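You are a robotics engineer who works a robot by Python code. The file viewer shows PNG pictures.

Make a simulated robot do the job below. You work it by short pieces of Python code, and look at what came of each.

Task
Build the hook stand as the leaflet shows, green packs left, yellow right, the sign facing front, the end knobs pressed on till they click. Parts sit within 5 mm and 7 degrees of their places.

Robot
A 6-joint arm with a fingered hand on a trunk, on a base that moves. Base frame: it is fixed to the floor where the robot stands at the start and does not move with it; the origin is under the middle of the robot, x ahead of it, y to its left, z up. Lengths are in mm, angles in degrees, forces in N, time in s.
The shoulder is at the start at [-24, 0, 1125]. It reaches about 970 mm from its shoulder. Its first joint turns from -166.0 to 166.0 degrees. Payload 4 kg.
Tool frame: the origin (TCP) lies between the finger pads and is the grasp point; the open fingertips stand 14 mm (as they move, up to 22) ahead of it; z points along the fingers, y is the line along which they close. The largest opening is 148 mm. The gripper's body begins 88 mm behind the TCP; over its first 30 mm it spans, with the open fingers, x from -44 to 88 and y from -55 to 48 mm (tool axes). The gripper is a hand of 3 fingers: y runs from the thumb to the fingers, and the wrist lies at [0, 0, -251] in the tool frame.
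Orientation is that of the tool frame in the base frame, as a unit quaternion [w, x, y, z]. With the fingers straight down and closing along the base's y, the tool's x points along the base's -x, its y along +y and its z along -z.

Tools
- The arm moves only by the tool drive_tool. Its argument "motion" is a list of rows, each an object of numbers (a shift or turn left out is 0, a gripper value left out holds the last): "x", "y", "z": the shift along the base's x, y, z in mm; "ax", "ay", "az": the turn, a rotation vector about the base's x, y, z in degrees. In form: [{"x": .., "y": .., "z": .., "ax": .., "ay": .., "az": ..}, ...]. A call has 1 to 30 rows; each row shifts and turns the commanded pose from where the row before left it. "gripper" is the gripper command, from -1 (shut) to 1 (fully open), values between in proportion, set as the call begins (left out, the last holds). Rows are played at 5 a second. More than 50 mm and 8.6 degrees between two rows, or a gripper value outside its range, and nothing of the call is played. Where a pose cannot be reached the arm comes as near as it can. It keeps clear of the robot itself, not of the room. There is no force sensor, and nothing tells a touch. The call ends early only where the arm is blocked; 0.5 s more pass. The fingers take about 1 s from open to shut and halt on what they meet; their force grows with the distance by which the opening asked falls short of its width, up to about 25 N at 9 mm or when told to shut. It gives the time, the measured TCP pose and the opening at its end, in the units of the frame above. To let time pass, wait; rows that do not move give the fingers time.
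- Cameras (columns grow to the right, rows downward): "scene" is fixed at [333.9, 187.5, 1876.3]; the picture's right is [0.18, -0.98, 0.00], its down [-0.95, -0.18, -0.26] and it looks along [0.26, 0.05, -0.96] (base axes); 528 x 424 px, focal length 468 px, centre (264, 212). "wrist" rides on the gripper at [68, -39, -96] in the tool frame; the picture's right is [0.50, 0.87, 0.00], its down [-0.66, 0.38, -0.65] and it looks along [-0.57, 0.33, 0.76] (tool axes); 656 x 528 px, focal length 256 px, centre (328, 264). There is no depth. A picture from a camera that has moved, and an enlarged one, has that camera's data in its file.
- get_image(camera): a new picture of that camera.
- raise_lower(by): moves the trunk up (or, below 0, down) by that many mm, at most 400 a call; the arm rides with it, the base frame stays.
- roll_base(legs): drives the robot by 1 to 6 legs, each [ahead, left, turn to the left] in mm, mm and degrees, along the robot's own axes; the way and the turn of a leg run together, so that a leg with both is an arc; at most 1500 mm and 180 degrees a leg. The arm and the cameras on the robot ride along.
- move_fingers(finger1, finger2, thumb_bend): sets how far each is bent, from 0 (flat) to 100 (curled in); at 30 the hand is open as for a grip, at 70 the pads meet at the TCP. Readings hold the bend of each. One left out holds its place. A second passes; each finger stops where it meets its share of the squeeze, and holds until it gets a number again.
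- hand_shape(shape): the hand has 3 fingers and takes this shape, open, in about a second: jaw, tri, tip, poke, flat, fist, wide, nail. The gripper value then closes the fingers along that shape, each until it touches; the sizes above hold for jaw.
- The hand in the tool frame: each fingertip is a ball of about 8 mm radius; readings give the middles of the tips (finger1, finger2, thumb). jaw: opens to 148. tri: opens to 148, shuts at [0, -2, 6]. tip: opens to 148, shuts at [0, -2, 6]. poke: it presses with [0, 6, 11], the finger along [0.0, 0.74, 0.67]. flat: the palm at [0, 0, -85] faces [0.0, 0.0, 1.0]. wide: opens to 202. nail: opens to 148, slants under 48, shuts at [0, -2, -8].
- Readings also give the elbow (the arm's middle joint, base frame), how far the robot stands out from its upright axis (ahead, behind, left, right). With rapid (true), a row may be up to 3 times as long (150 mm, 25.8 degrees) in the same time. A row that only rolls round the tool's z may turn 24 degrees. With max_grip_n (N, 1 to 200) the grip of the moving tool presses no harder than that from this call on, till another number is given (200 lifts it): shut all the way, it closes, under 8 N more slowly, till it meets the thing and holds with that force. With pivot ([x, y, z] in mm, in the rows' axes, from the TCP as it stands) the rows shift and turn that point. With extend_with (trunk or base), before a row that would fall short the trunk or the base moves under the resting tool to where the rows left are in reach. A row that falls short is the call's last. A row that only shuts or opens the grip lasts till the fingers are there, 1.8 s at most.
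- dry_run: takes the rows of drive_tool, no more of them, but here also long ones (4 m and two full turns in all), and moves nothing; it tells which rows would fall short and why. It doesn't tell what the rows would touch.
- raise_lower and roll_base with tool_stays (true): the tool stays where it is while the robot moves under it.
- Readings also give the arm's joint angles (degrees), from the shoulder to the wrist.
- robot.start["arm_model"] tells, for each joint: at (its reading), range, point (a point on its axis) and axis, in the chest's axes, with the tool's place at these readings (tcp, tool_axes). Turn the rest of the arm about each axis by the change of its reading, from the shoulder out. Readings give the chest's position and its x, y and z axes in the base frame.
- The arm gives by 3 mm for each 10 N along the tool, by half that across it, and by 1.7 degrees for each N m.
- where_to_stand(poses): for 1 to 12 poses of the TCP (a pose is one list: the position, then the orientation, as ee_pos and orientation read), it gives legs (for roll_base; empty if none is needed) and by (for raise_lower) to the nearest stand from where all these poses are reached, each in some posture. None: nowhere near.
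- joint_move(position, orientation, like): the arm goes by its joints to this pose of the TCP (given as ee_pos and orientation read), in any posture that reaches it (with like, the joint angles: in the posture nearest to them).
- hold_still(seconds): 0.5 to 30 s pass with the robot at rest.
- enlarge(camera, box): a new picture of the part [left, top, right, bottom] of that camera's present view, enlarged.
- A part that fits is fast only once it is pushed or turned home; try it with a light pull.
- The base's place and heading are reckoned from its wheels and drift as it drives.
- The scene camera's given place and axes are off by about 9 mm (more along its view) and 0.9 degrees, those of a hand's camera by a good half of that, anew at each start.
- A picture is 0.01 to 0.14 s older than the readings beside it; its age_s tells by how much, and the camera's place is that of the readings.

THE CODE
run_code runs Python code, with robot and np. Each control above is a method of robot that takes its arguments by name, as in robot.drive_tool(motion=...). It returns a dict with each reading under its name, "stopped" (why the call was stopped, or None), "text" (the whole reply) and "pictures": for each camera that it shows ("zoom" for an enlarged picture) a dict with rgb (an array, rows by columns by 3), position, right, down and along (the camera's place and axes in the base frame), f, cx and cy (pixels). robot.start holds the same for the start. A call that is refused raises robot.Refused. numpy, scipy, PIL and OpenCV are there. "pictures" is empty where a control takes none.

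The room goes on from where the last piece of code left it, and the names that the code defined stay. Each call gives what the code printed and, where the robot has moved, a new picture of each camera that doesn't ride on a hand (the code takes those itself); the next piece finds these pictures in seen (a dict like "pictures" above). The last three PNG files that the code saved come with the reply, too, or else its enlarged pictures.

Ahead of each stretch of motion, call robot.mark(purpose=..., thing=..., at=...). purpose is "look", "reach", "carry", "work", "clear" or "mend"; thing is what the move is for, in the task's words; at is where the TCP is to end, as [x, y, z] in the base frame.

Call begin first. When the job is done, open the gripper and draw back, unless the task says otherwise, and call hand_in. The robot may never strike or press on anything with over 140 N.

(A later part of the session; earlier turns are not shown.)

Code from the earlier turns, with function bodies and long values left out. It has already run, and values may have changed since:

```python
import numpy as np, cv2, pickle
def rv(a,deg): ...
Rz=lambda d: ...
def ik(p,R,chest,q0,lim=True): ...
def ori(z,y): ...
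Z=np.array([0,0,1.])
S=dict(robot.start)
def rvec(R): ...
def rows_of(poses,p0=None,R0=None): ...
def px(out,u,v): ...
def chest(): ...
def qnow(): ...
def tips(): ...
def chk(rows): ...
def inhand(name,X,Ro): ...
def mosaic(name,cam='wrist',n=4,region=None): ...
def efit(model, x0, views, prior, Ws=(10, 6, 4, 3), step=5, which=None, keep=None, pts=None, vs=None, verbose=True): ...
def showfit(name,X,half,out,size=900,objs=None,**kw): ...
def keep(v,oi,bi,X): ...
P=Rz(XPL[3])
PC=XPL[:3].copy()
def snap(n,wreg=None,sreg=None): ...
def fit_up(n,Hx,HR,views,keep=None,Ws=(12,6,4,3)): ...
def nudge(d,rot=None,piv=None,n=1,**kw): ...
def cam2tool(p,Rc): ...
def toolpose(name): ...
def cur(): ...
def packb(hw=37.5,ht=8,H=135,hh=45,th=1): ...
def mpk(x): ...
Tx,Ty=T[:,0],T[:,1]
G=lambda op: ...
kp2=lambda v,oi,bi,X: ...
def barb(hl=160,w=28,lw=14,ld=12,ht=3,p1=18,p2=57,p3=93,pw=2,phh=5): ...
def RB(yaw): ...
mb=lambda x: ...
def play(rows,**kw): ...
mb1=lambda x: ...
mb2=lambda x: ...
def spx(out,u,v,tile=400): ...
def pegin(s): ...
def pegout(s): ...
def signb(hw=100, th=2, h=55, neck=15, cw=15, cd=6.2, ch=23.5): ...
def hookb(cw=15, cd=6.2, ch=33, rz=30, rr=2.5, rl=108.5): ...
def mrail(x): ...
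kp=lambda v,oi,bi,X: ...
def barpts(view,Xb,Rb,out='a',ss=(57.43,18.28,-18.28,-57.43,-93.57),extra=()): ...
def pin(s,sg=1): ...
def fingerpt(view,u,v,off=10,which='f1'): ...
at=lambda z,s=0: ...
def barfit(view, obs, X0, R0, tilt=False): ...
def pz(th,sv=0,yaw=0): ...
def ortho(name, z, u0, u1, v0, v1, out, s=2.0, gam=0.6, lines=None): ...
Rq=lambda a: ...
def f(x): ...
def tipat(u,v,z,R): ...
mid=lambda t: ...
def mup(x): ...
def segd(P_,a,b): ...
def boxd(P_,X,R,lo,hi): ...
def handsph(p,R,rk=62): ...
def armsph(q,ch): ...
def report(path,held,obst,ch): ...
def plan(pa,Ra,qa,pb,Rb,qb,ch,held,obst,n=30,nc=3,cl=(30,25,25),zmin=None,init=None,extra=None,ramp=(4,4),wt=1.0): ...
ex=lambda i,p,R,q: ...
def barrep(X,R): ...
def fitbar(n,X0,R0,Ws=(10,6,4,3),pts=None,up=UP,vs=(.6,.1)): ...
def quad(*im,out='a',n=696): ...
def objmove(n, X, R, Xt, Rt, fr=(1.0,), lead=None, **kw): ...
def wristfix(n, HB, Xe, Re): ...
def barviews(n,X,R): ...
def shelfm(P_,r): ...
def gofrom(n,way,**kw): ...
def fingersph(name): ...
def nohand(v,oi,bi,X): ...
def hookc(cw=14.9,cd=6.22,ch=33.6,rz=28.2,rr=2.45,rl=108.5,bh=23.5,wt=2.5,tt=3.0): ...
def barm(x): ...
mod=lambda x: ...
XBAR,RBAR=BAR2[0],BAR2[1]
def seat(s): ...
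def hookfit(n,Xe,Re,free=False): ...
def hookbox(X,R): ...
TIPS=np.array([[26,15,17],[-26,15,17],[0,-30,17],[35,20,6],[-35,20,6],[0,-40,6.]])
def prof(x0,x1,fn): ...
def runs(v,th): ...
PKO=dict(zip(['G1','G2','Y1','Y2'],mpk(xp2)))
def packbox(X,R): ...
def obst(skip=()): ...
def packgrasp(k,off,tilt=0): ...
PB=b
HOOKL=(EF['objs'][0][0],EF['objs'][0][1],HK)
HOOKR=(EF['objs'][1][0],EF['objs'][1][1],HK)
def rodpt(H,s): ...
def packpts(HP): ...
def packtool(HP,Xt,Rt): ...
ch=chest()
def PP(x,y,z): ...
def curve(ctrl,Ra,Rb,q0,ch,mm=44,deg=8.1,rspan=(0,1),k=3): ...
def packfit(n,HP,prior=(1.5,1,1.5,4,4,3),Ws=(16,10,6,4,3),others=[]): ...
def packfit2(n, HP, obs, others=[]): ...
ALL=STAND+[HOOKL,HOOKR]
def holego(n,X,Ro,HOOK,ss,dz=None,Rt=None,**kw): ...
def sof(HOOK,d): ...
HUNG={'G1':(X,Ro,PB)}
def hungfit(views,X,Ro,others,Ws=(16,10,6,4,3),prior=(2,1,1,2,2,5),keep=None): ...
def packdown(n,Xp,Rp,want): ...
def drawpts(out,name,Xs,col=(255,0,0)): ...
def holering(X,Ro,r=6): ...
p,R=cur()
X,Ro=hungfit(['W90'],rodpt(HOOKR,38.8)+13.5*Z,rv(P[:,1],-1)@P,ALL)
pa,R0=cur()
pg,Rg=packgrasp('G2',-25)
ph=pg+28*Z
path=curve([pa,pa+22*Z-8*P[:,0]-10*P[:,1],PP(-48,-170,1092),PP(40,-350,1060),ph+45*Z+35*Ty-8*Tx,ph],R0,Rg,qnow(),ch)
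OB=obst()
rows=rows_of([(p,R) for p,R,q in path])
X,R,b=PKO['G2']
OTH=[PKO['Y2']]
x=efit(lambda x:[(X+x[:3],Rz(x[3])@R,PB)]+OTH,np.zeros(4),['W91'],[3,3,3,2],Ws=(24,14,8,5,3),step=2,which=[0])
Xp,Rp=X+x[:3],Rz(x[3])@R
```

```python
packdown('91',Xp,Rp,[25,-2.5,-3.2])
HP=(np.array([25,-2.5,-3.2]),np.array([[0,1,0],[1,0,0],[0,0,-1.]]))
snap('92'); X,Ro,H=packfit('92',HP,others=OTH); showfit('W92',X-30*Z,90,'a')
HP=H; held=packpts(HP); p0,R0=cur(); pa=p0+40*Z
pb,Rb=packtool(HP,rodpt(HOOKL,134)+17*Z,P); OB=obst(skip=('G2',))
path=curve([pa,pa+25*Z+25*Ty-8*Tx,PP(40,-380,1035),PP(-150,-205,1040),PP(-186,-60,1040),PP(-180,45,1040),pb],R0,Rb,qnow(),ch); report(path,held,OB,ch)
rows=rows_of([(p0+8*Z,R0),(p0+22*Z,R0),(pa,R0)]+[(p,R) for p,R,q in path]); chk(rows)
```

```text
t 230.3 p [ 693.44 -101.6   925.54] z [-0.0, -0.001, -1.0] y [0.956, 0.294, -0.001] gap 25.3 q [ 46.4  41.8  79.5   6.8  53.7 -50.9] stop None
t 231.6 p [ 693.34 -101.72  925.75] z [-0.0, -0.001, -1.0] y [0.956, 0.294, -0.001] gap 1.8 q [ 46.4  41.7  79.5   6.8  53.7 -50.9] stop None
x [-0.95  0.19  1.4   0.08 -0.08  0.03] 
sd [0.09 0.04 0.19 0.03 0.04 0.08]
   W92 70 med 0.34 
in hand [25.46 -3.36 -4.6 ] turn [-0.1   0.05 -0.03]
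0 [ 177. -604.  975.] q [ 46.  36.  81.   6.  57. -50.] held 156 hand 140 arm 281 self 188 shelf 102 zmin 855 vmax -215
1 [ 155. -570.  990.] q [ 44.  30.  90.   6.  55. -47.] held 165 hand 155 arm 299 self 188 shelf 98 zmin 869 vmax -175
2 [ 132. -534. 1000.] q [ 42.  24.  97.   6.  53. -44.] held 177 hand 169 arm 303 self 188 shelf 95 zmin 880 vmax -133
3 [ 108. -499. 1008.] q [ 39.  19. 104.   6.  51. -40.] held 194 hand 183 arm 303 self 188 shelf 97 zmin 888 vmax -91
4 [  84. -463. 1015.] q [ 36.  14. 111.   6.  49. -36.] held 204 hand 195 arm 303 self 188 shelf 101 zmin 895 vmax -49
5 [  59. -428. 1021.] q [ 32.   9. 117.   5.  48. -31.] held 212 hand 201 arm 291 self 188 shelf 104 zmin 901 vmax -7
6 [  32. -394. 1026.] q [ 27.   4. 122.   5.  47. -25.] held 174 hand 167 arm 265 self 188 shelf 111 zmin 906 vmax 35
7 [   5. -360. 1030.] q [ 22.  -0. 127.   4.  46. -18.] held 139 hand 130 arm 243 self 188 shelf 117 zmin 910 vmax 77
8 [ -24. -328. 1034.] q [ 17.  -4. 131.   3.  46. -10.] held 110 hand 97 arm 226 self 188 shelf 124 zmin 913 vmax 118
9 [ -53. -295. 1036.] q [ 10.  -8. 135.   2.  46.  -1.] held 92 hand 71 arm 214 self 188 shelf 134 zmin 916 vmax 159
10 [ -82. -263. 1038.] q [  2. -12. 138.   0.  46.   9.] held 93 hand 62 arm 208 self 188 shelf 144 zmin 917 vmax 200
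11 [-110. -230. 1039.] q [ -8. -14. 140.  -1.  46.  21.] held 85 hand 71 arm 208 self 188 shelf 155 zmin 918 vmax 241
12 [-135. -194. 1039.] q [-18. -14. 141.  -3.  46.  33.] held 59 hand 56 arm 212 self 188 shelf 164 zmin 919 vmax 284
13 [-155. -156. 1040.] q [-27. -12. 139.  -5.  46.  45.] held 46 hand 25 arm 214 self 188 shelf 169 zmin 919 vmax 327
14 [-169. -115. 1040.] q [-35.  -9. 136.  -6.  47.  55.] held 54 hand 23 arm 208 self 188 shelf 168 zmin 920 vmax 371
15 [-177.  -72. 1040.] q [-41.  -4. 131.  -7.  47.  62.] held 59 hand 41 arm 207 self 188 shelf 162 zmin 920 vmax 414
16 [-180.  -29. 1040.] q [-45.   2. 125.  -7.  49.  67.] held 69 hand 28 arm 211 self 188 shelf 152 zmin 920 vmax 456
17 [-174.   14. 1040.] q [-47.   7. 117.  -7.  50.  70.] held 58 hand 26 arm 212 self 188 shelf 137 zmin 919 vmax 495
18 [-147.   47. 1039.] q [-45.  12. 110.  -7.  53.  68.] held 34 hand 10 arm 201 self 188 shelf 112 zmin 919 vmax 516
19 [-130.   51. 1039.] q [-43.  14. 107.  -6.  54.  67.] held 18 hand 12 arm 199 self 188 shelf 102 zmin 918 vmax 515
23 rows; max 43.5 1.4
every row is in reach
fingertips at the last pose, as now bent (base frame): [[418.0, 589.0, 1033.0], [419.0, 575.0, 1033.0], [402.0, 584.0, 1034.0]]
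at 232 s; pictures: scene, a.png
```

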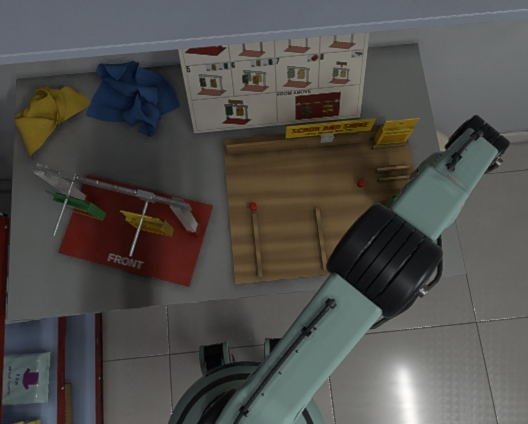

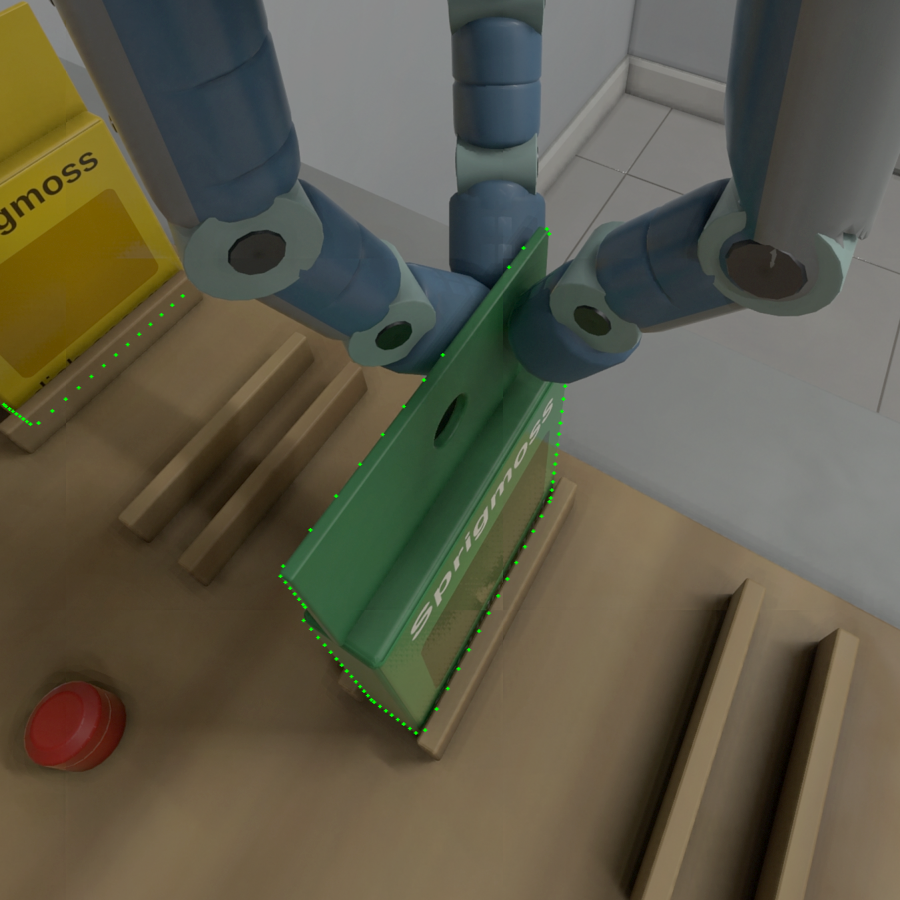

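```python
robot.mark(purpose='carry',thing='green pack (front)',at=[float(v) for v in packtool(HP,rodpt(HOOKL,74.9)+13.5*Z,P)[0]])
play(rows)
ALLP=lambda:ALL+[PKO[k] for k in HUNG]
HUNG={'G1':1,'Y1':1}
snap('93'); efit(lambda x:ALLP(),[0.],['W93'],[1],Ws=(20,12,6,4,3),vs=(1.5,.25),step=2,which=range(len(ALL)))
HP1=(HP[0]+[0,.5,0],rv([0,1,0],-1.3)@rv([1,0,0],-2.)@HP[1])
X,Ro,H=packfit('93',HP1,Ws=(24,14,8,5,3))
hole=X+Ro@[0,0,-17]; print('hole rel rod',HOOKL[1].T@(hole-rodpt(HOOKL,0)),P.T@rvec(Ro@P.T))
showfit('W93',X-25*Z+30*P[:,0],90,'b',1100,objs=[(X,Ro,PB)]+ALLP()); drawpts('b','W93',holering(X,Ro)); drawpts('b','W93',[rodpt(HOOKL,s) for s in range(10,136,4)],(0,255,255))
```

```text
t 236.7 p [ 413.48  583.72 1041.02] z [0.002, -0.001, -1.0] y [0.998, -0.056, 0.002] gap 1.6 q [-43.8  13.9 107.   -6.6  53.9  66.9] stop None
x [0.] 
sd [1.]
   W93 220 med 0.72 [-0.09  0.06 -0.52 -0.21  0.12  0.34]
x [ 0.96  0.42 -1.83  1.52  0.17 -3.37] 
sd [0.19 0.06 0.47 0.03 0.06 0.1 ]
   W93 66 med 0.13 
in hand [25.94 -1.92 -2.77] turn [0.27 1.51 3.37]
hole rel rod [-134.34    1.91    0.18] [-0.06 -1.8  -2.97]
at 237 s; pictures: scene, b.png
```

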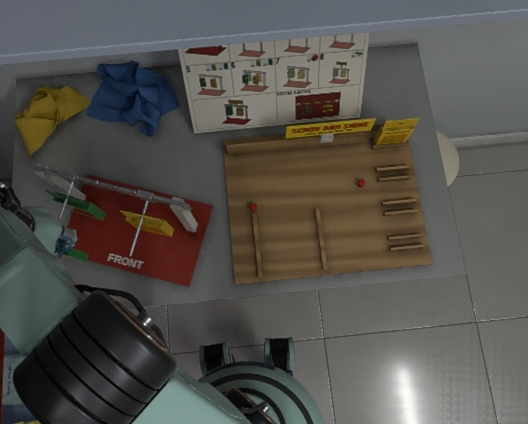

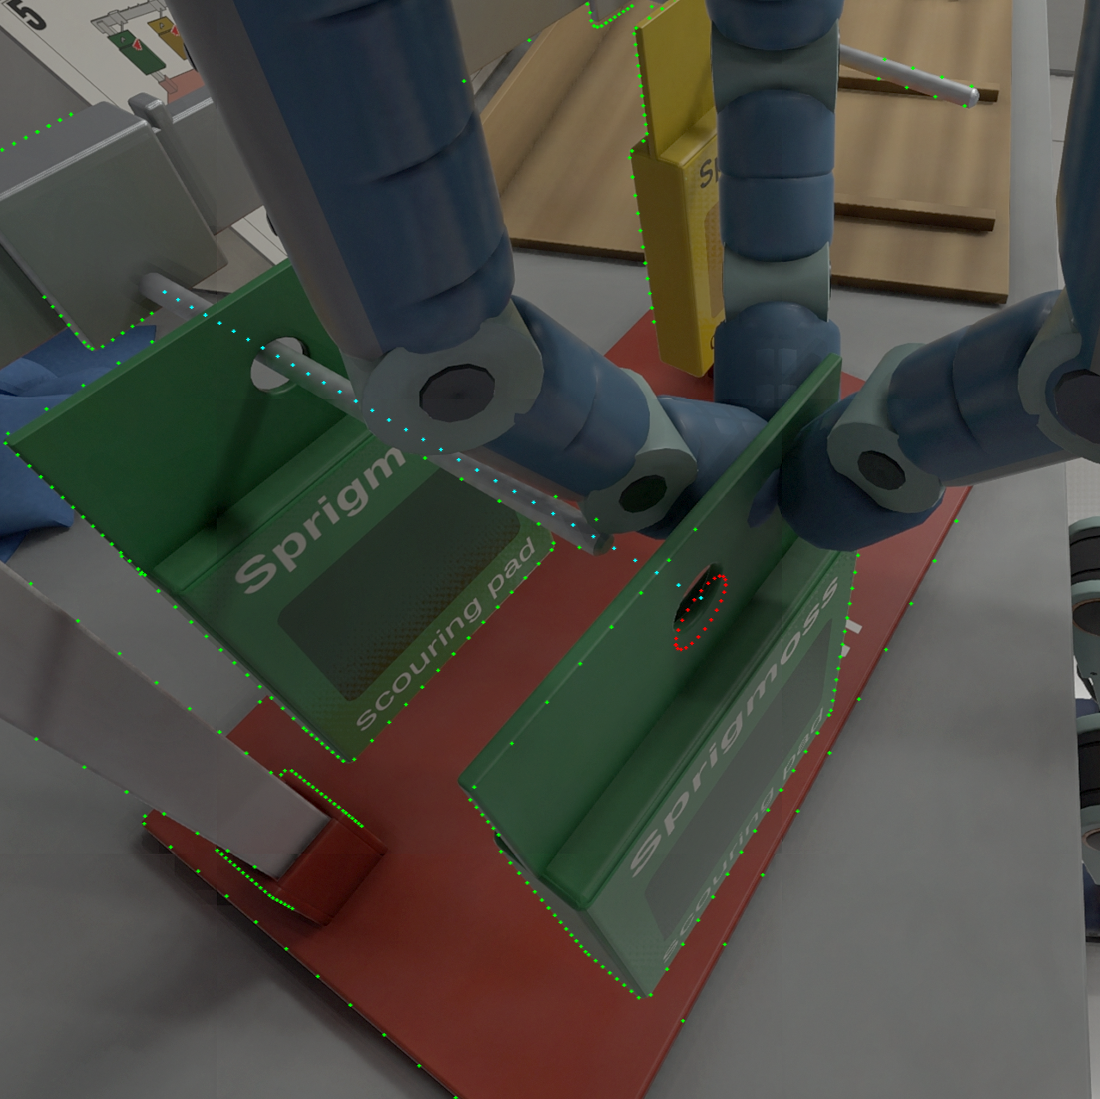

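```python
X,Ro,H=packfit2('93',HP,[((0,37.9,0),px('b',461,779)),((0,-37.9,0),px('b',838,355)),((-8.8,37.9,-125.3),px('b',647,999)),((-8.8,37.9,-37.6),px('b',588,908)),((-8.8,-37.9,-125.3),px('b',830,718)),((8.8,37.9,-37.6),px('b',496,840))])
hole=X+Ro@[0,0,-17]; print('hole rel rod',HOOKL[1].T@(hole-rodpt(HOOKL,0)),P.T@rvec(Ro@P.T))
showfit('W93',X-25*Z+10*P[:,0],60,'b',1000,objs=[(X,Ro,PB)]+ALLP()); drawpts('b','W93',holering(X,Ro)); drawpts('b','W93',[rodpt(HOOKL,s) for s in range(10,136,4)],(0,255,255))
```

```text
[ 2.52 -0.79  0.06  0.62 -0.87 -3.32] [-2.6 -0.4  0.8 -1.  -0.2 -2.4  1.6 -1.2 -2.   3.2  2.2  2.6  0.8 -0.3  0.   0.1 -0.1 -0.3]
x [-0.4   0.94  1.43 -0.4  -0.26 -0.02] 
sd [0.16 0.06 0.39 0.03 0.06 0.09]
   W93 67 med 0.18 
in hand [25.71 -1.25 -6.09] turn [-0.28 -0.39  0.02]
hole rel rod [-133.75    1.66    3.47] [ 0.08 -1.21 -2.94]
at 237 s; pictures: b.png
```

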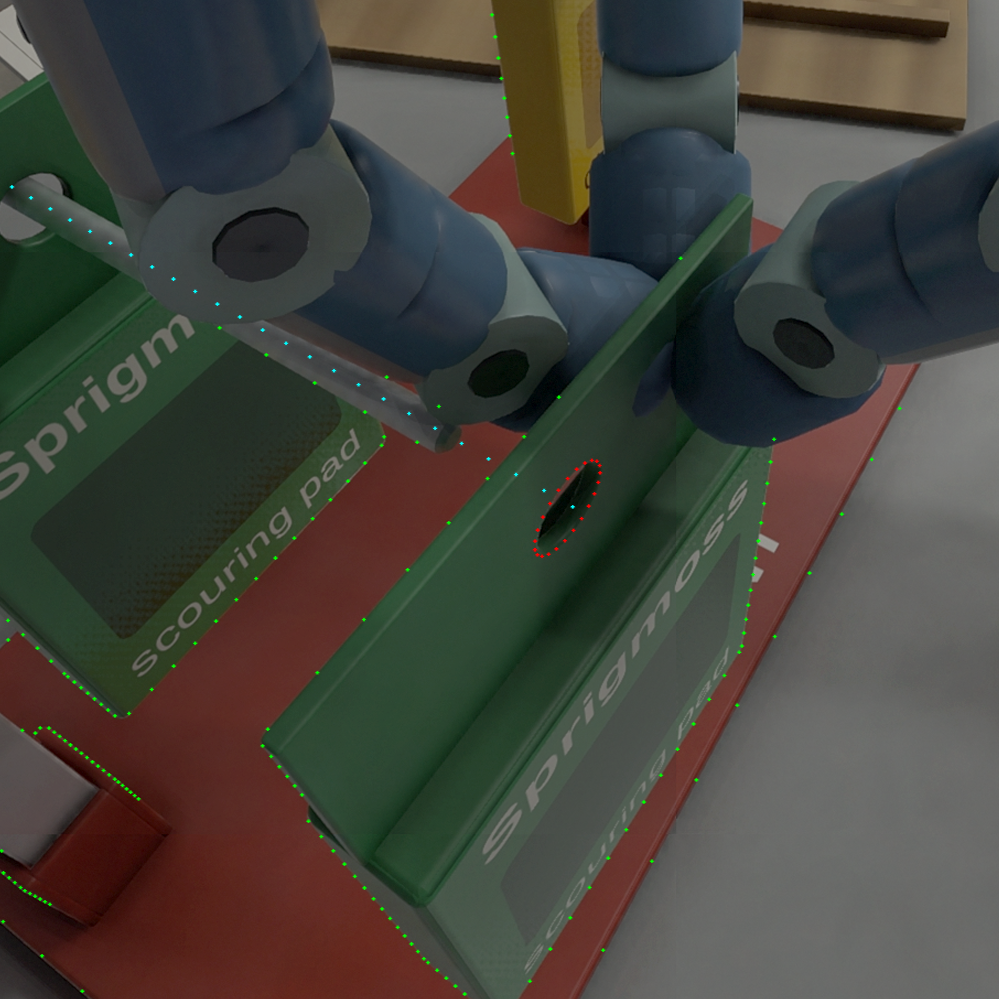

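```python
mosaic('S93','scene',region=[0,90,270,300])
X2,Ro2=hungfit(['W93','S93'],X,Ro,ALLP(),Ws=(5,4,3),prior=(2,2,2,2,2,2))
hole=X2+Ro2@[0,0,-17]; print('hole rel rod',HOOKL[1].T@(hole-rodpt(HOOKL,0)))
showfit('S93',X-70*Z,70,'a',900,objs=[(X2,Ro2,PB)])
```

```text
x [-0.5   0.16  1.27 -0.05 -0.17  0.24] 
sd [0.11 0.05 0.26 0.03 0.05 0.09]
   W93 66 med 0.39 
   S93 35 med 1.57 
hole [-133.8    77.62  -22.65] turn [ 0.04 -1.39 -2.7 ]
hole rel rod [-134.17    1.75    4.76]
at 237 s; pictures: a.png
```

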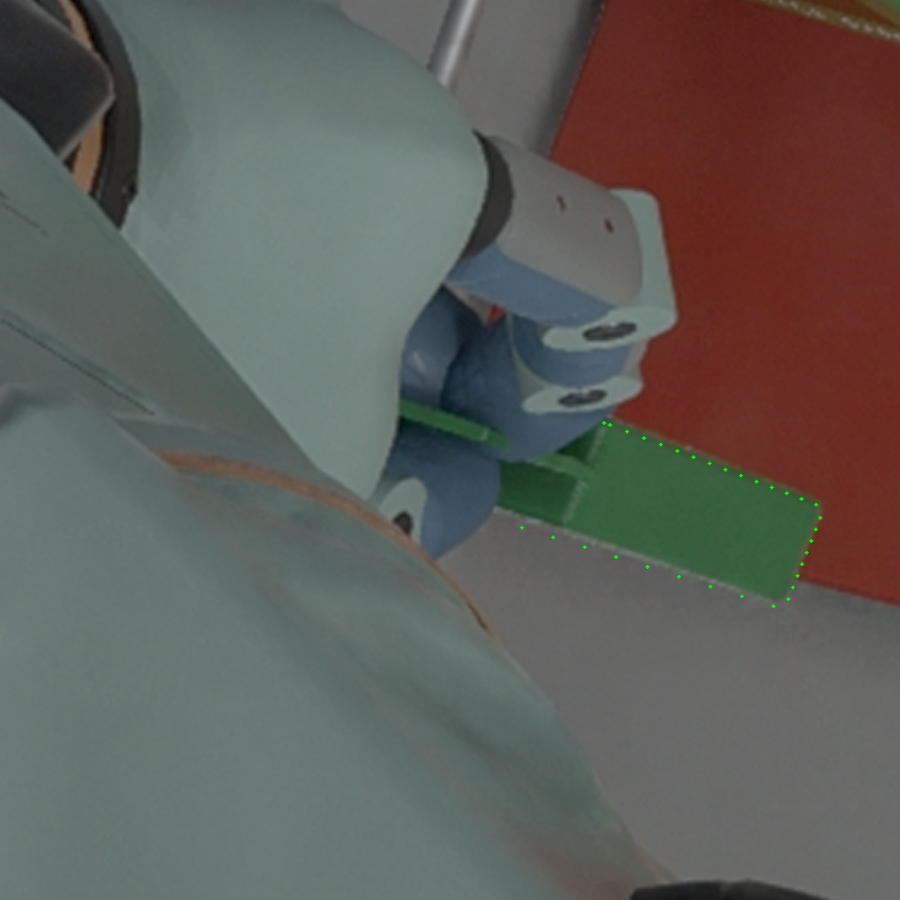

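```python
HP=H
holego('93',X,Ro,HOOKL,[128,120,111,102],dz=[0,-.3,-.3,-.3],Rt=rv(Z,3.9)@Ro)
snap('94'); efit(lambda x:ALLP(),[0.],['W94'],[1],Ws=(20,12,6,4,3),vs=(1.5,.25),step=2,which=range(len(ALL)))
X,Ro,H=packfit('94',HP,Ws=(6,4,3)); hole=X+Ro@[0,0,-17]; print('hole rel rod',HOOKL[1].T@(hole-rodpt(HOOKL,0)),P.T@rvec(Ro@P.T))
showfit('W94',X-15*Z+20*P[:,0],70,'b',1000,objs=[(X,Ro,PB)]+ALLP())
```

```text
t 238.1 p [ 448.53  578.66 1036.9 ] z [0.002, -0.001, -1.0] y [1.0, 0.013, 0.002] gap 1.2 q [-39.8  15.8 104.1  -6.1  54.4  58.7] stop None
x [0.] 
sd [1.]
   W94 176 med 0.57 [ 0.63  1.85 -0.26 -0.23  0.13 -0.03]
x [-0.01 -0.06 -2.65 -0.24 -1.56 -3.36] 
sd [0.21 0.06 0.49 0.03 0.07 0.11]
   W94 66 med 0.12 
in hand [25.67 -1.26 -3.44] turn [-1.54 -0.26  3.36]
hole rel rod [-99.68   0.22  -4.02] [-0.08 -2.74 -2.68]
at 238 s; pictures: scene, b.png
```

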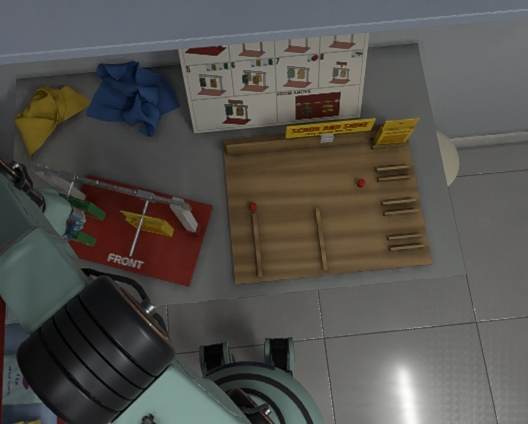

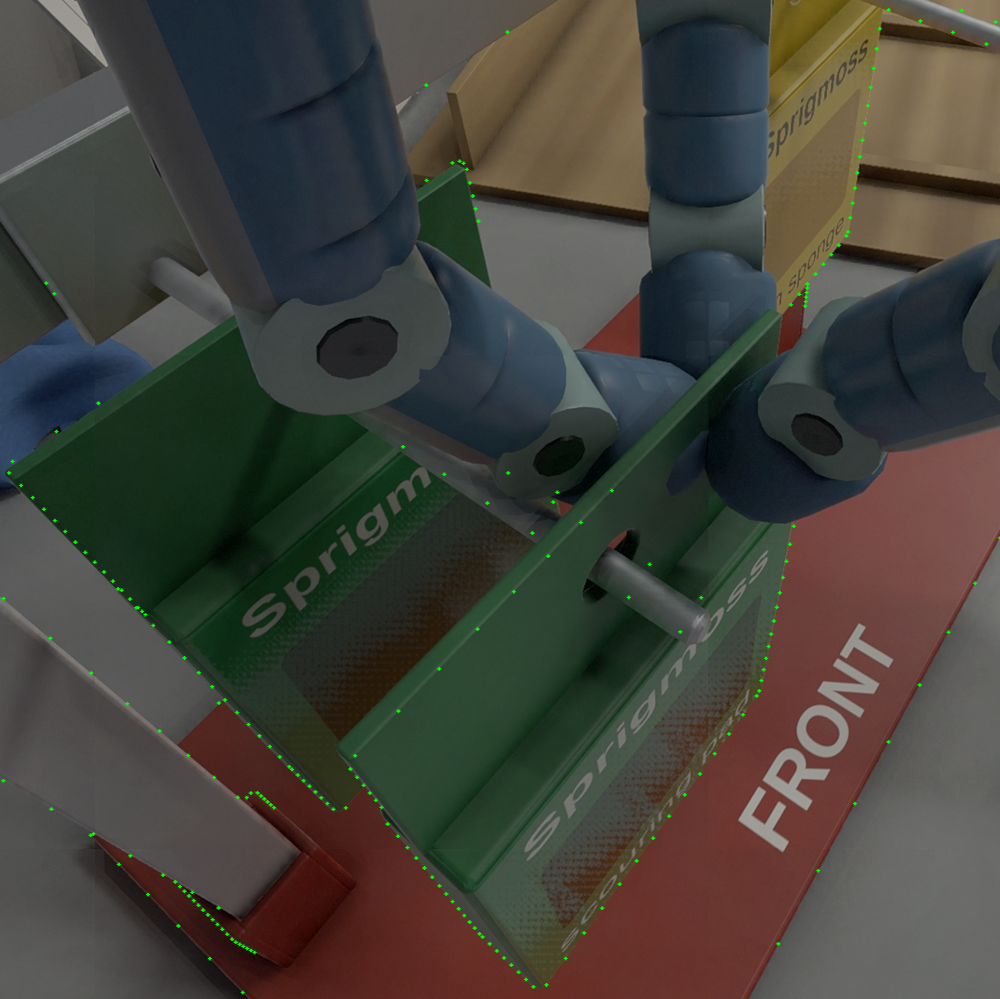

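```python
X,Ro,H=packfit2('94',HP,[((0,37.9,0),px('b',340,748)),((0,-37.9,0),px('b',777,311)),((-8.8,37.9,-125.3),px('b',541,990)),((-8.8,37.9,-37.6),px('b',470,893)),((-8.8,-37.9,-125.3),px('b',758,697)),((8.8,37.9,-37.6),px('b',381,812))])
hole=X+Ro@[0,0,-17]; print('hole rel rod',HOOKL[1].T@(hole-rodpt(HOOKL,0)),P.T@rvec(Ro@P.T))
showfit('W94',X-25*Z+10*P[:,0],60,'b',1000,objs=[(X,Ro,PB)]+ALLP()); drawpts('b','W94',holering(X,Ro)); drawpts('b','W94',[rodpt(HOOKL,s) for s in range(10,116,4)],(0,255,255))
p,R=cur(); print((tips()-p)@R, S['bend'])
```

```text
[ 1.28 -0.96 -1.11  0.23 -0.72 -3.36] [-1.8 -0.8  0.6 -0.7  0.  -1.9  0.5 -0.8 -1.6  2.1  2.2  2.6  0.4 -0.3 -0.4  0.  -0.1 -0.3]
x [-0.28  0.65  0.92 -0.33 -0.13 -0.04] 
sd [0.17 0.05 0.36 0.03 0.06 0.09]
   W94 68 med 0.21 
in hand [25.39 -0.25 -5.9 ] turn [-0.13 -0.33  0.04]
hole rel rod [-98.79   0.01  -1.6 ] [ 0.03 -2.04 -2.73]
[[ 5.3  3.8  5.5]
 [-6.2  2.6  4.7]
 [ 0.1 -9.3  6.1]] [71.0, 71.0, 69.0]
at 238 s; pictures: b.png
```

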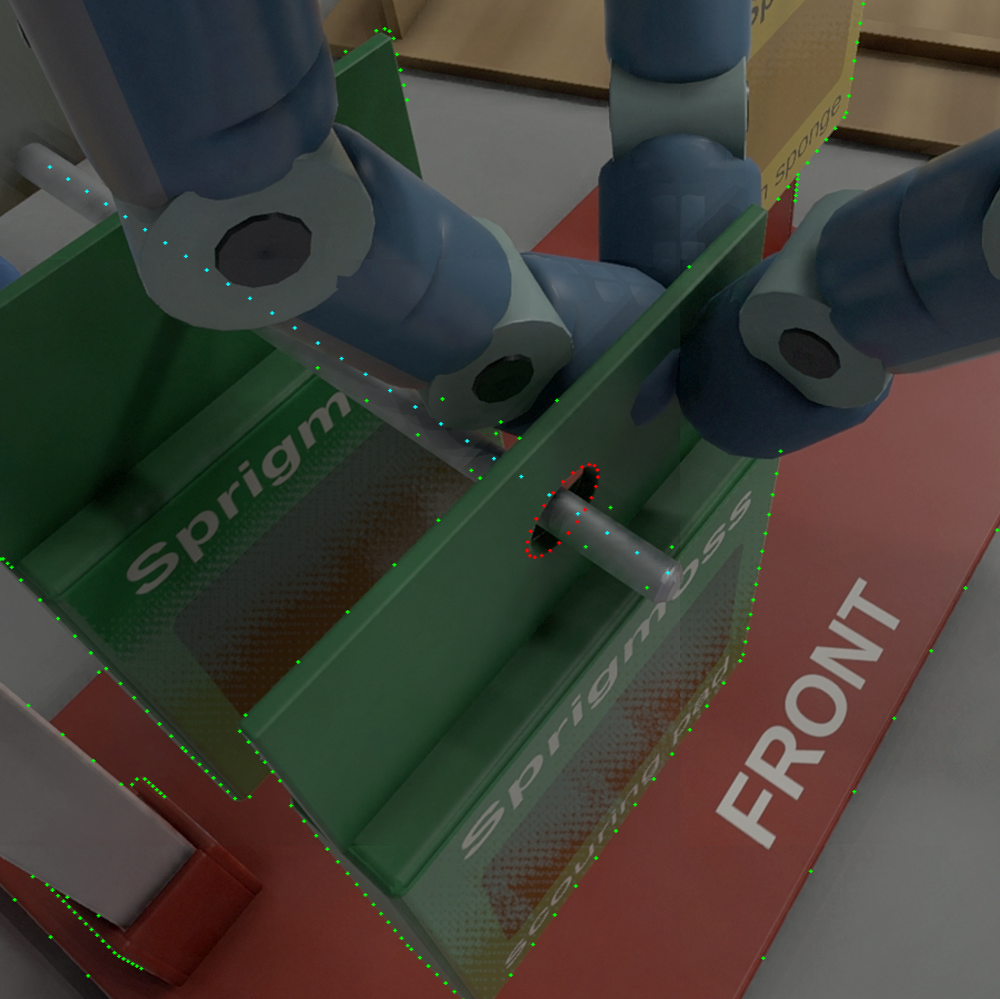

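```python
HP=H; s=sof(HOOKL,74.4); print(s)
holego('94',X,Ro,HOOKL,[90,79,s,s],dz=[-1,-1,-1.5,-2.8],Rt=rv(Z,3.2)@Ro)
snap('95'); efit(lambda x:ALLP(),[0.],['W95'],[1],Ws=(20,12,6,4,3),vs=(1.5,.25),step=2,which=range(len(ALL)))
X,Ro,H=packfit('95',HP,Ws=(12,8,6,4,3)); hole=X+Ro@[0,0,-17]; print('hole rel rod',HOOKL[1].T@(hole-rodpt(HOOKL,0)),P.T@rvec(Ro@P.T),P.T@(hole-XBAR))
showfit('W95',X-15*Z+10*P[:,0],70,'b',1000,objs=[(X,Ro,PB)]+ALLP()); drawpts('b','W95',holering(X,Ro)); drawpts('b','W95',[rodpt(HOOKL,s) for s in range(10,116,4)],(0,255,255))
p,R=cur(); print((tips()-p)@R, S['bend'])
```

```text
74.87317427156583
t 239.4 p [ 473.16  578.17 1036.3 ] z [0.001, -0.001, -1.0] y [0.998, 0.069, 0.001] gap 1.7 q [-37.2  17.5 101.2  -5.7  55.4  52.7] stop None
x [0.] 
sd [1.]
   W95 190 med 0.63 [-0.56  0.38  0.41 -0.09 -0.09  0.19]
x [ 0.13 -0.02  0.42  0.26  0.22 -0.14] 
sd [0.19 0.04 0.39 0.03 0.07 0.1 ]
   W95 67 med 0.13 
in hand [25.37 -0.12 -6.32] turn [0.2  0.28 0.14]
hole rel rod [-76.06  -0.14  -1.7 ] [ 0.47 -1.98  0.54] [-75.54  75.33 -27.44]
[[ 5.3  3.8  5.5]
 [-7.6  1.2  5.1]
 [ 0.1 -9.3  6.1]] [71.0, 71.0, 69.0]
at 239 s; pictures: scene, b.png
```

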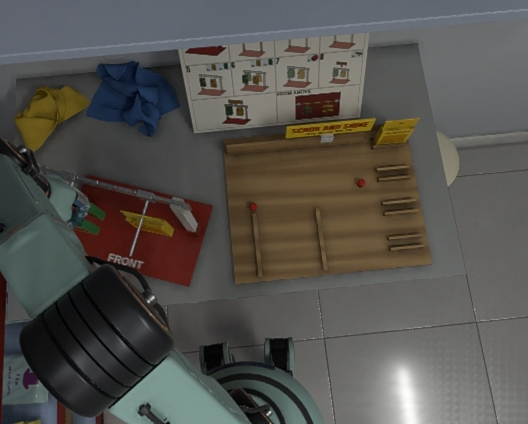

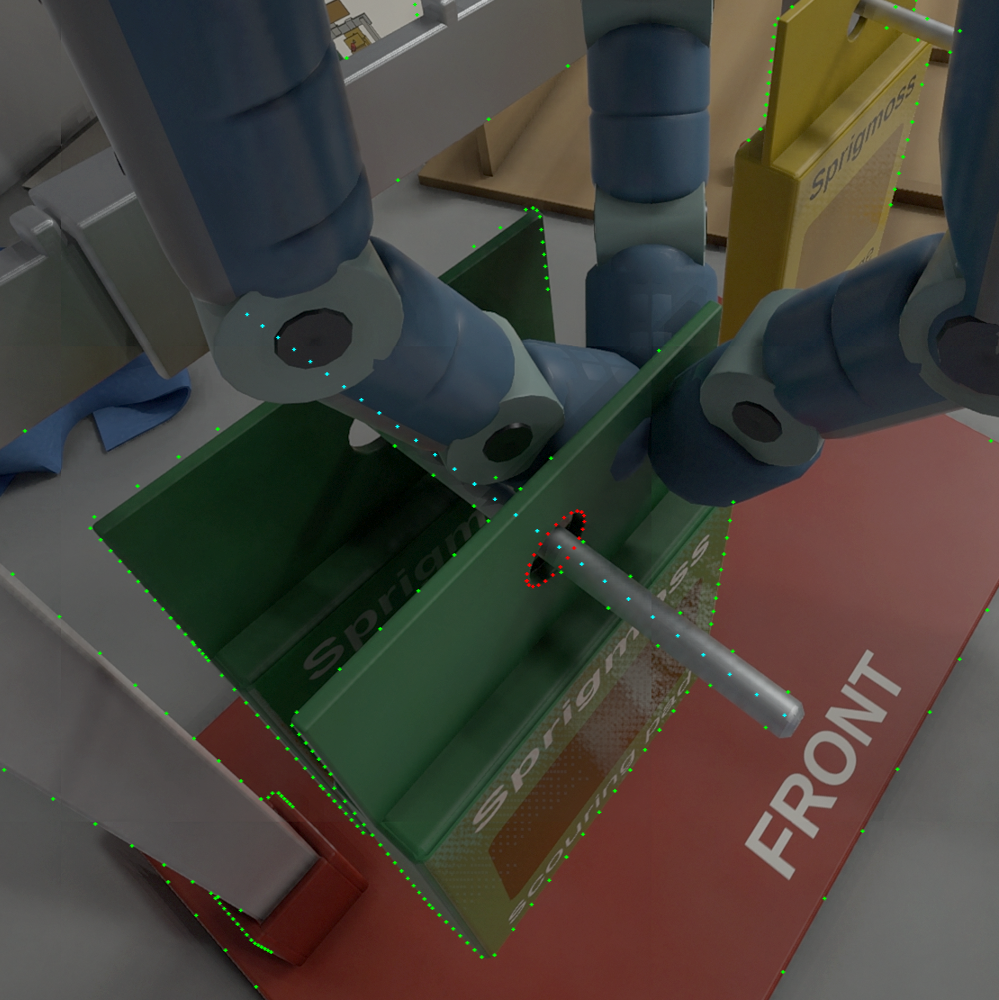

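```python
nudge(P@[1.0,0,-0.8])
p,R=cur(); robot.mark(purpose='clear',thing='green pack (front)',at=[float(v) for v in p+30*Z])
play([{},{}],gripper=G(14),max_grip_n=200)
d=P@[.7,-1.5,0]
play([dict(x=d[0],y=d[1],z=5),dict(z=11),dict(z=14)])
snap('96'); efit(lambda x:ALLP(),[0.],['W96'],[1],Ws=(20,12,6,4,3),vs=(1.5,.25),step=2,which=range(len(ALL)))
X,Ro=hungfit(['W96'],rodpt(HOOKL,74.9)+13.5*Z,rv(P[:,1],-1)@rv(Z,-1)@P,ALLP()); showfit('W96',X-15*Z+10*P[:,0],90,'b',1000,objs=[(X,Ro,PB)]+ALLP())
```

```text
t 240.1 p [ 474.56  578.24 1035.92] z [0.002, -0.001, -1.0] y [0.998, 0.068, 0.002] gap 1.8 q [-37.2  17.6 101.1  -5.7  55.3  52.6] stop None
t 241.3 p [ 474.47  578.17 1036.1 ] z [0.002, -0.0, -1.0] y [0.998, 0.068, 0.002] gap 13.7 q [-37.2  17.6 101.1  -5.7  55.3  52.6] stop None
t 242.5 p [ 474.45  575.99 1065.73] z [0.003, -0.0, -1.0] y [0.998, 0.068, 0.003] gap 14.3 q [-37.2  15.4  99.   -5.4  59.6  52.1] stop None
x [0.] 
sd [1.]
   W96 279 med 0.8 [ 0.82  0.66 -0.31 -0.06  0.03  0.23]
x [-1.99  0.87  0.09 -0.73 -0.41  1.68] 
sd [0.08 0.05 0.2  0.04 0.05 0.09]
   W96 89 med 0.68 
hole [-76.03  76.08 -29.12] turn [-0.67 -1.46  0.68]
at 242 s; pictures: scene, b.png
```

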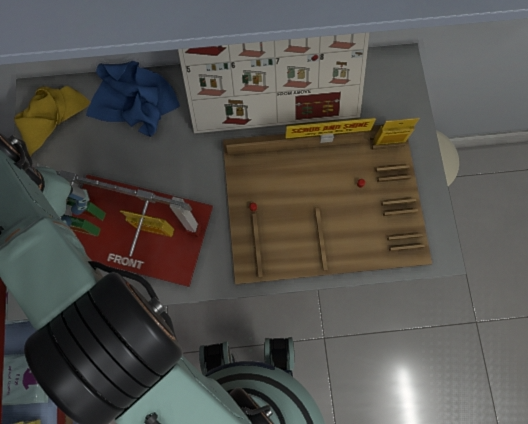

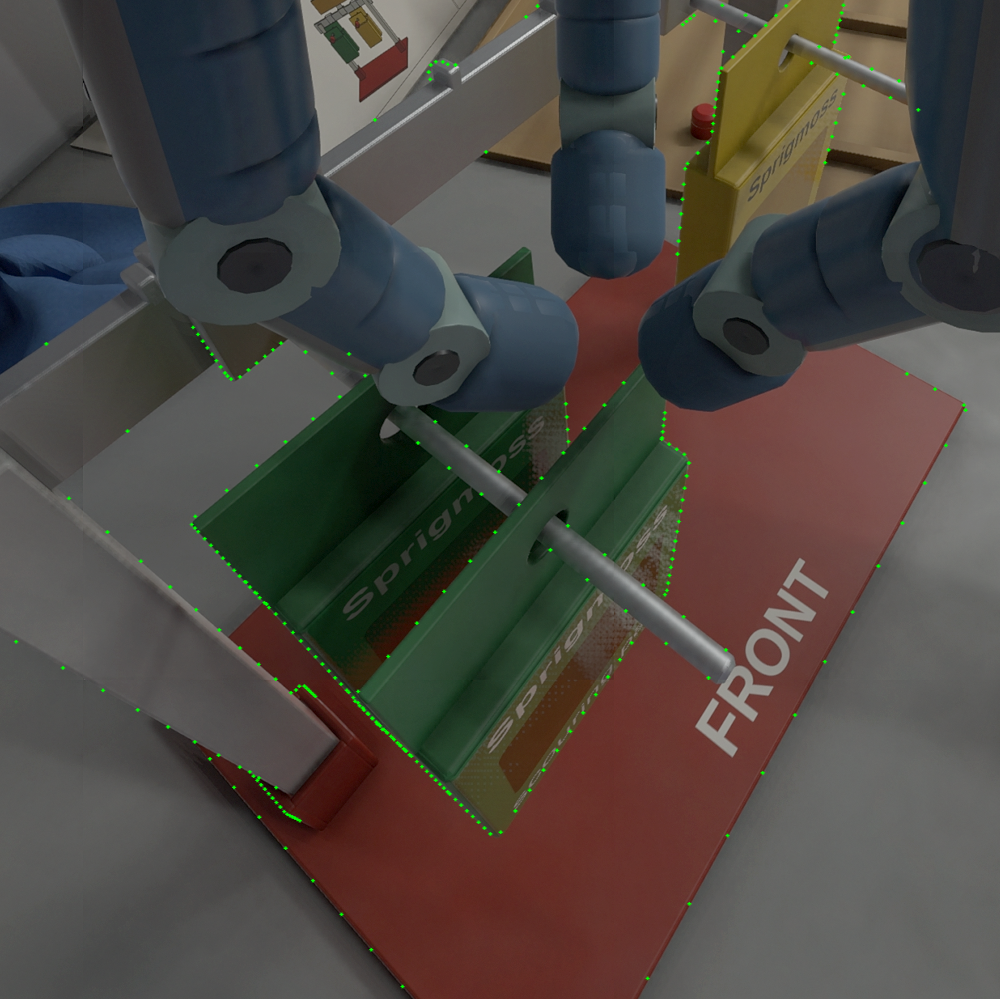

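```python
PKO['G2']=(X,Ro,PB); HUNG['G2']=1
pa,R0=cur(); OB=obst(); ch=chest()
for off in(-25,25):
    for tilt in(0,10,20):
        pg,Rg=packgrasp('Y2',off,tilt); q,e=ik(pg,Rg,ch,np.array([38,50,55,5,65,-40.])); q2,e2=ik(pg+45*Z,Rg,ch,q)
        H,hr=handsph(pg,Rg); A_,ar=armsph(q2,ch)
        print(off,tilt,Rg[:,2].round(2),q.round(),round(e,1),q2.round(),round(e2,1),'hand',round(min((boxd(H,*o)-hr).min() for o in obst(skip=('Y2',)))),'shelf',round(shelfm(A_,ar)))
```

```text
-25 0 [ 0.  0. -1.] [ 37.  74.  12.   5.  87. -37.] 6.3 [ 37.  70.  12.   5.  90. -37.] 9.9 hand 28 shelf 144
-25 10 [ 0.05 -0.17 -0.98] [ 34.  62.  38.  -4.  69. -33.] 0.0 [ 34.  60.  34.  -4.  74. -34.] 0.0 hand 24 shelf 100
-25 20 [ 0.1  -0.33 -0.94] [ 31.  56.  51. -16.  57. -23.] 0.0 [ 31.  53.  49. -15.  62. -25.] 0.0 hand 17 shelf 78
25 0 [ 0.  0. -1.] [ 34.  60.  39.   4.  74. -35.] 0.0 [ 34.  58.  36.   4.  79. -35.] 0.0 hand 4 shelf 94
25 10 [ 0.05 -0.17 -0.98] [ 30.  54.  52.  -5.  62. -28.] 0.0 [ 31.  51.  50.  -5.  67. -29.] 0.0 hand 0 shelf 69
25 20 [ 0.1  -0.33 -0.94] [ 27.  50.  61. -18.  53. -18.] 0.0 [ 27.  47.  60. -17.  58. -19.] 0.0 hand -1 shelf 59
at 242 s; pictures: none, as the robot has not moved
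```

```python
def grasp2(X,Rk,off=-27,tilt=6,dep=7):
    R=rv(Rk[:,0],-tilt)@ori(-Z,Rk[:,0]); return X+Rk@[2.5,off,-dep]-5.5*R[:,2],R
pg,Rg=grasp2(*PKO['Y2'][:2]); ph=pg+28*Z; print(P.T@(ph-PC))
path=curve([pa,pa+20*Z-10*P[:,1],PP(-65,-70,1095),PP(-50,-210,1092),PP(150,-430,1040),ph+50*Z+25*Ty-20*Tx,ph],R0,Rg,qnow(),ch)
report(path,TIPS,OB,ch)
rows=rows_of([(p,R) for p,R,q in path]); chk(rows)
```

```text
[ 346.85 -562.88  150.4 ]
0 [ -71.   36. 1077.] q [-36.  13. 100.  -5.  60.  51.] held 24 hand 36 arm 220 self 202 shelf 44 zmin 1060 vmax 478
1 [ -68.   -6. 1088.] q [-33.   8. 106.  -5.  60.  47.] held 32 hand 41 arm 232 self 202 shelf 41 zmin 1071 vmax 438
2 [ -65.  -49. 1091.] q [-29.   3. 111.  -5.  59.  43.] held 34 hand 41 arm 234 self 202 shelf 45 zmin 1074 vmax 397
3 [ -62.  -92. 1093.] q [-24.  -1. 116.  -5.  59.  37.] held 34 hand 43 arm 234 self 202 shelf 51 zmin 1076 vmax 355
4 [ -55. -135. 1092.] q [-19.  -4. 120.  -4.  58.  31.] held 33 hand 43 arm 234 self 202 shelf 57 zmin 1075 vmax 313
5 [ -43. -176. 1090.] q [-12.  -6. 122.  -4.  57.  23.] held 33 hand 37 arm 229 self 202 shelf 61 zmin 1072 vmax 270
6 [ -24. -215. 1085.] q [ -5.  -6. 122.  -3.  56.  15.] held 29 hand 28 arm 226 self 202 shelf 61 zmin 1067 vmax 228
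7 [  -1. -251. 1079.] q [  2.  -4. 122.  -2.  55.   7.] held 56 hand 41 arm 227 self 202 shelf 59 zmin 1061 vmax 186
8 [  24. -285. 1073.] q [  9.  -1. 119.  -2.  54.  -1.] held 94 hand 74 arm 233 self 202 shelf 58 zmin 1055 vmax 146
9 [  52. -317. 1066.] q [ 14.   3. 116.  -1.  53.  -7.] held 134 hand 112 arm 243 self 202 shelf 57 zmin 1047 vmax 106
10 [  81. -349. 1059.] q [ 19.   7. 112.  -1.  53. -13.] held 175 hand 141 arm 258 self 202 shelf 54 zmin 1040 vmax 67
11 [ 111. -379. 1052.] q [ 22.  11. 107.  -1.  54. -17.] held 175 hand 167 arm 277 self 202 shelf 48 zmin 1033 vmax 29
12 [ 143. -408. 1044.] q [ 26.  16. 100.  -1.  55. -22.] held 155 hand 152 arm 300 self 202 shelf 46 zmin 1026 vmax -9
13 [ 175. -436. 1037.] q [ 28.  22.  93.  -1.  56. -25.] held 135 hand 134 arm 281 self 202 shelf 39 zmin 1018 vmax -46
14 [ 208. -463. 1030.] q [ 30.  27.  85.  -1.  58. -28.] held 114 hand 115 arm 258 self 202 shelf 38 zmin 1011 vmax -83
15 [ 241. -489. 1021.] q [ 32.  34.  76.  -0.  62. -30.] held 93 hand 97 arm 234 self 202 shelf 41 zmin 1002 vmax -119
16 [ 275. -514. 1011.] q [ 33.  41.  64.  -0.  65. -32.] held 71 hand 79 arm 209 self 202 shelf 46 zmin 991 vmax -154
17 [ 308. -537.  995.] q [ 35.  49.  51.  -0.  70. -34.] held 45 hand 61 arm 183 self 202 shelf 62 zmin 976 vmax -187
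18 [ 338. -557.  972.] q [ 35.  60.  33.  -0.  77. -35.] held 22 hand 40 arm 157 self 202 shelf 103 zmin 952 vmax -216
19 [ 347. -563.  958.] q [ 35.  66.  23.  -0.  81. -36.] held 18 hand 32 arm 147 self 202 shelf 131 zmin 939 vmax -224
20 rows; max 43.2 1.0
every row is in reach
fingertips at the last pose, as now bent (base frame): [[860.0, -45.0, 951.0], [868.0, -69.0, 954.0], [843.0, -63.0, 952.0]]
at 242 s; pictures: scene
```

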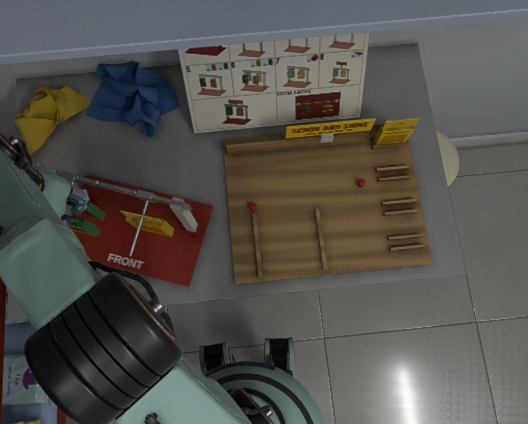

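```python
pg,Rg=grasp2(*PKO['Y2'][:2],tilt=8); ph=pg+28*Z
path=curve([pa,pa+20*Z-10*P[:,1],PP(-65,-70,1095),PP(-50,-210,1092),PP(150,-430,1035),ph+45*Z+25*Ty-25*Tx,ph],R0,Rg,qnow(),ch)
rows=rows_of([(p,R) for p,R,q in path]); chk(rows)
robot.mark(purpose='reach',thing='yellow pack (front)',at=[float(v) for v in pg])
play(rows,gripper=G(34))
snap('97',sreg=[0,90,270,300]); X,R,b=PKO['Y2']
x=efit(lambda x:[(X+x[:3],Rz(x[3])@R,PB)],np.zeros(4),['W97'],[3,3,3,2],Ws=(24,14,8,5,3),step=2,which=[0])
Xp,Rp=X+x[:3],Rz(x[3])@R; print(inhand('W97',Xp,Rp)[0]); showfit('W97',Xp-30*Z,100,'a'); drawpts('a','W97',holering(Xp,Rp))
showfit('S97',XBAR-60*P[:,0]-30*Z,170,'b',objs=ALLP())
```

```text
20 rows; max 43.1 1.0
every row is in reach
fingertips at the last pose, as now bent (base frame): [[861.0, -45.0, 951.0], [868.0, -69.0, 954.0], [843.0, -63.0, 952.0]]
t 246.8 p [856.1  -56.58 957.47] z [0.037, -0.13, -0.991] y [0.957, 0.289, -0.002] gap 34.0 q [ 34.9  63.6  28.4  -2.2  77.5 -34.6] stop None
x [-0.66  2.26 -0.35  0.  ] 
sd [0.05 0.03 0.14 0.06]
   W97 89 med 0.2 
[30.22 -1.88 22.23]
at 247 s; pictures: scene, a.png, b.png
```

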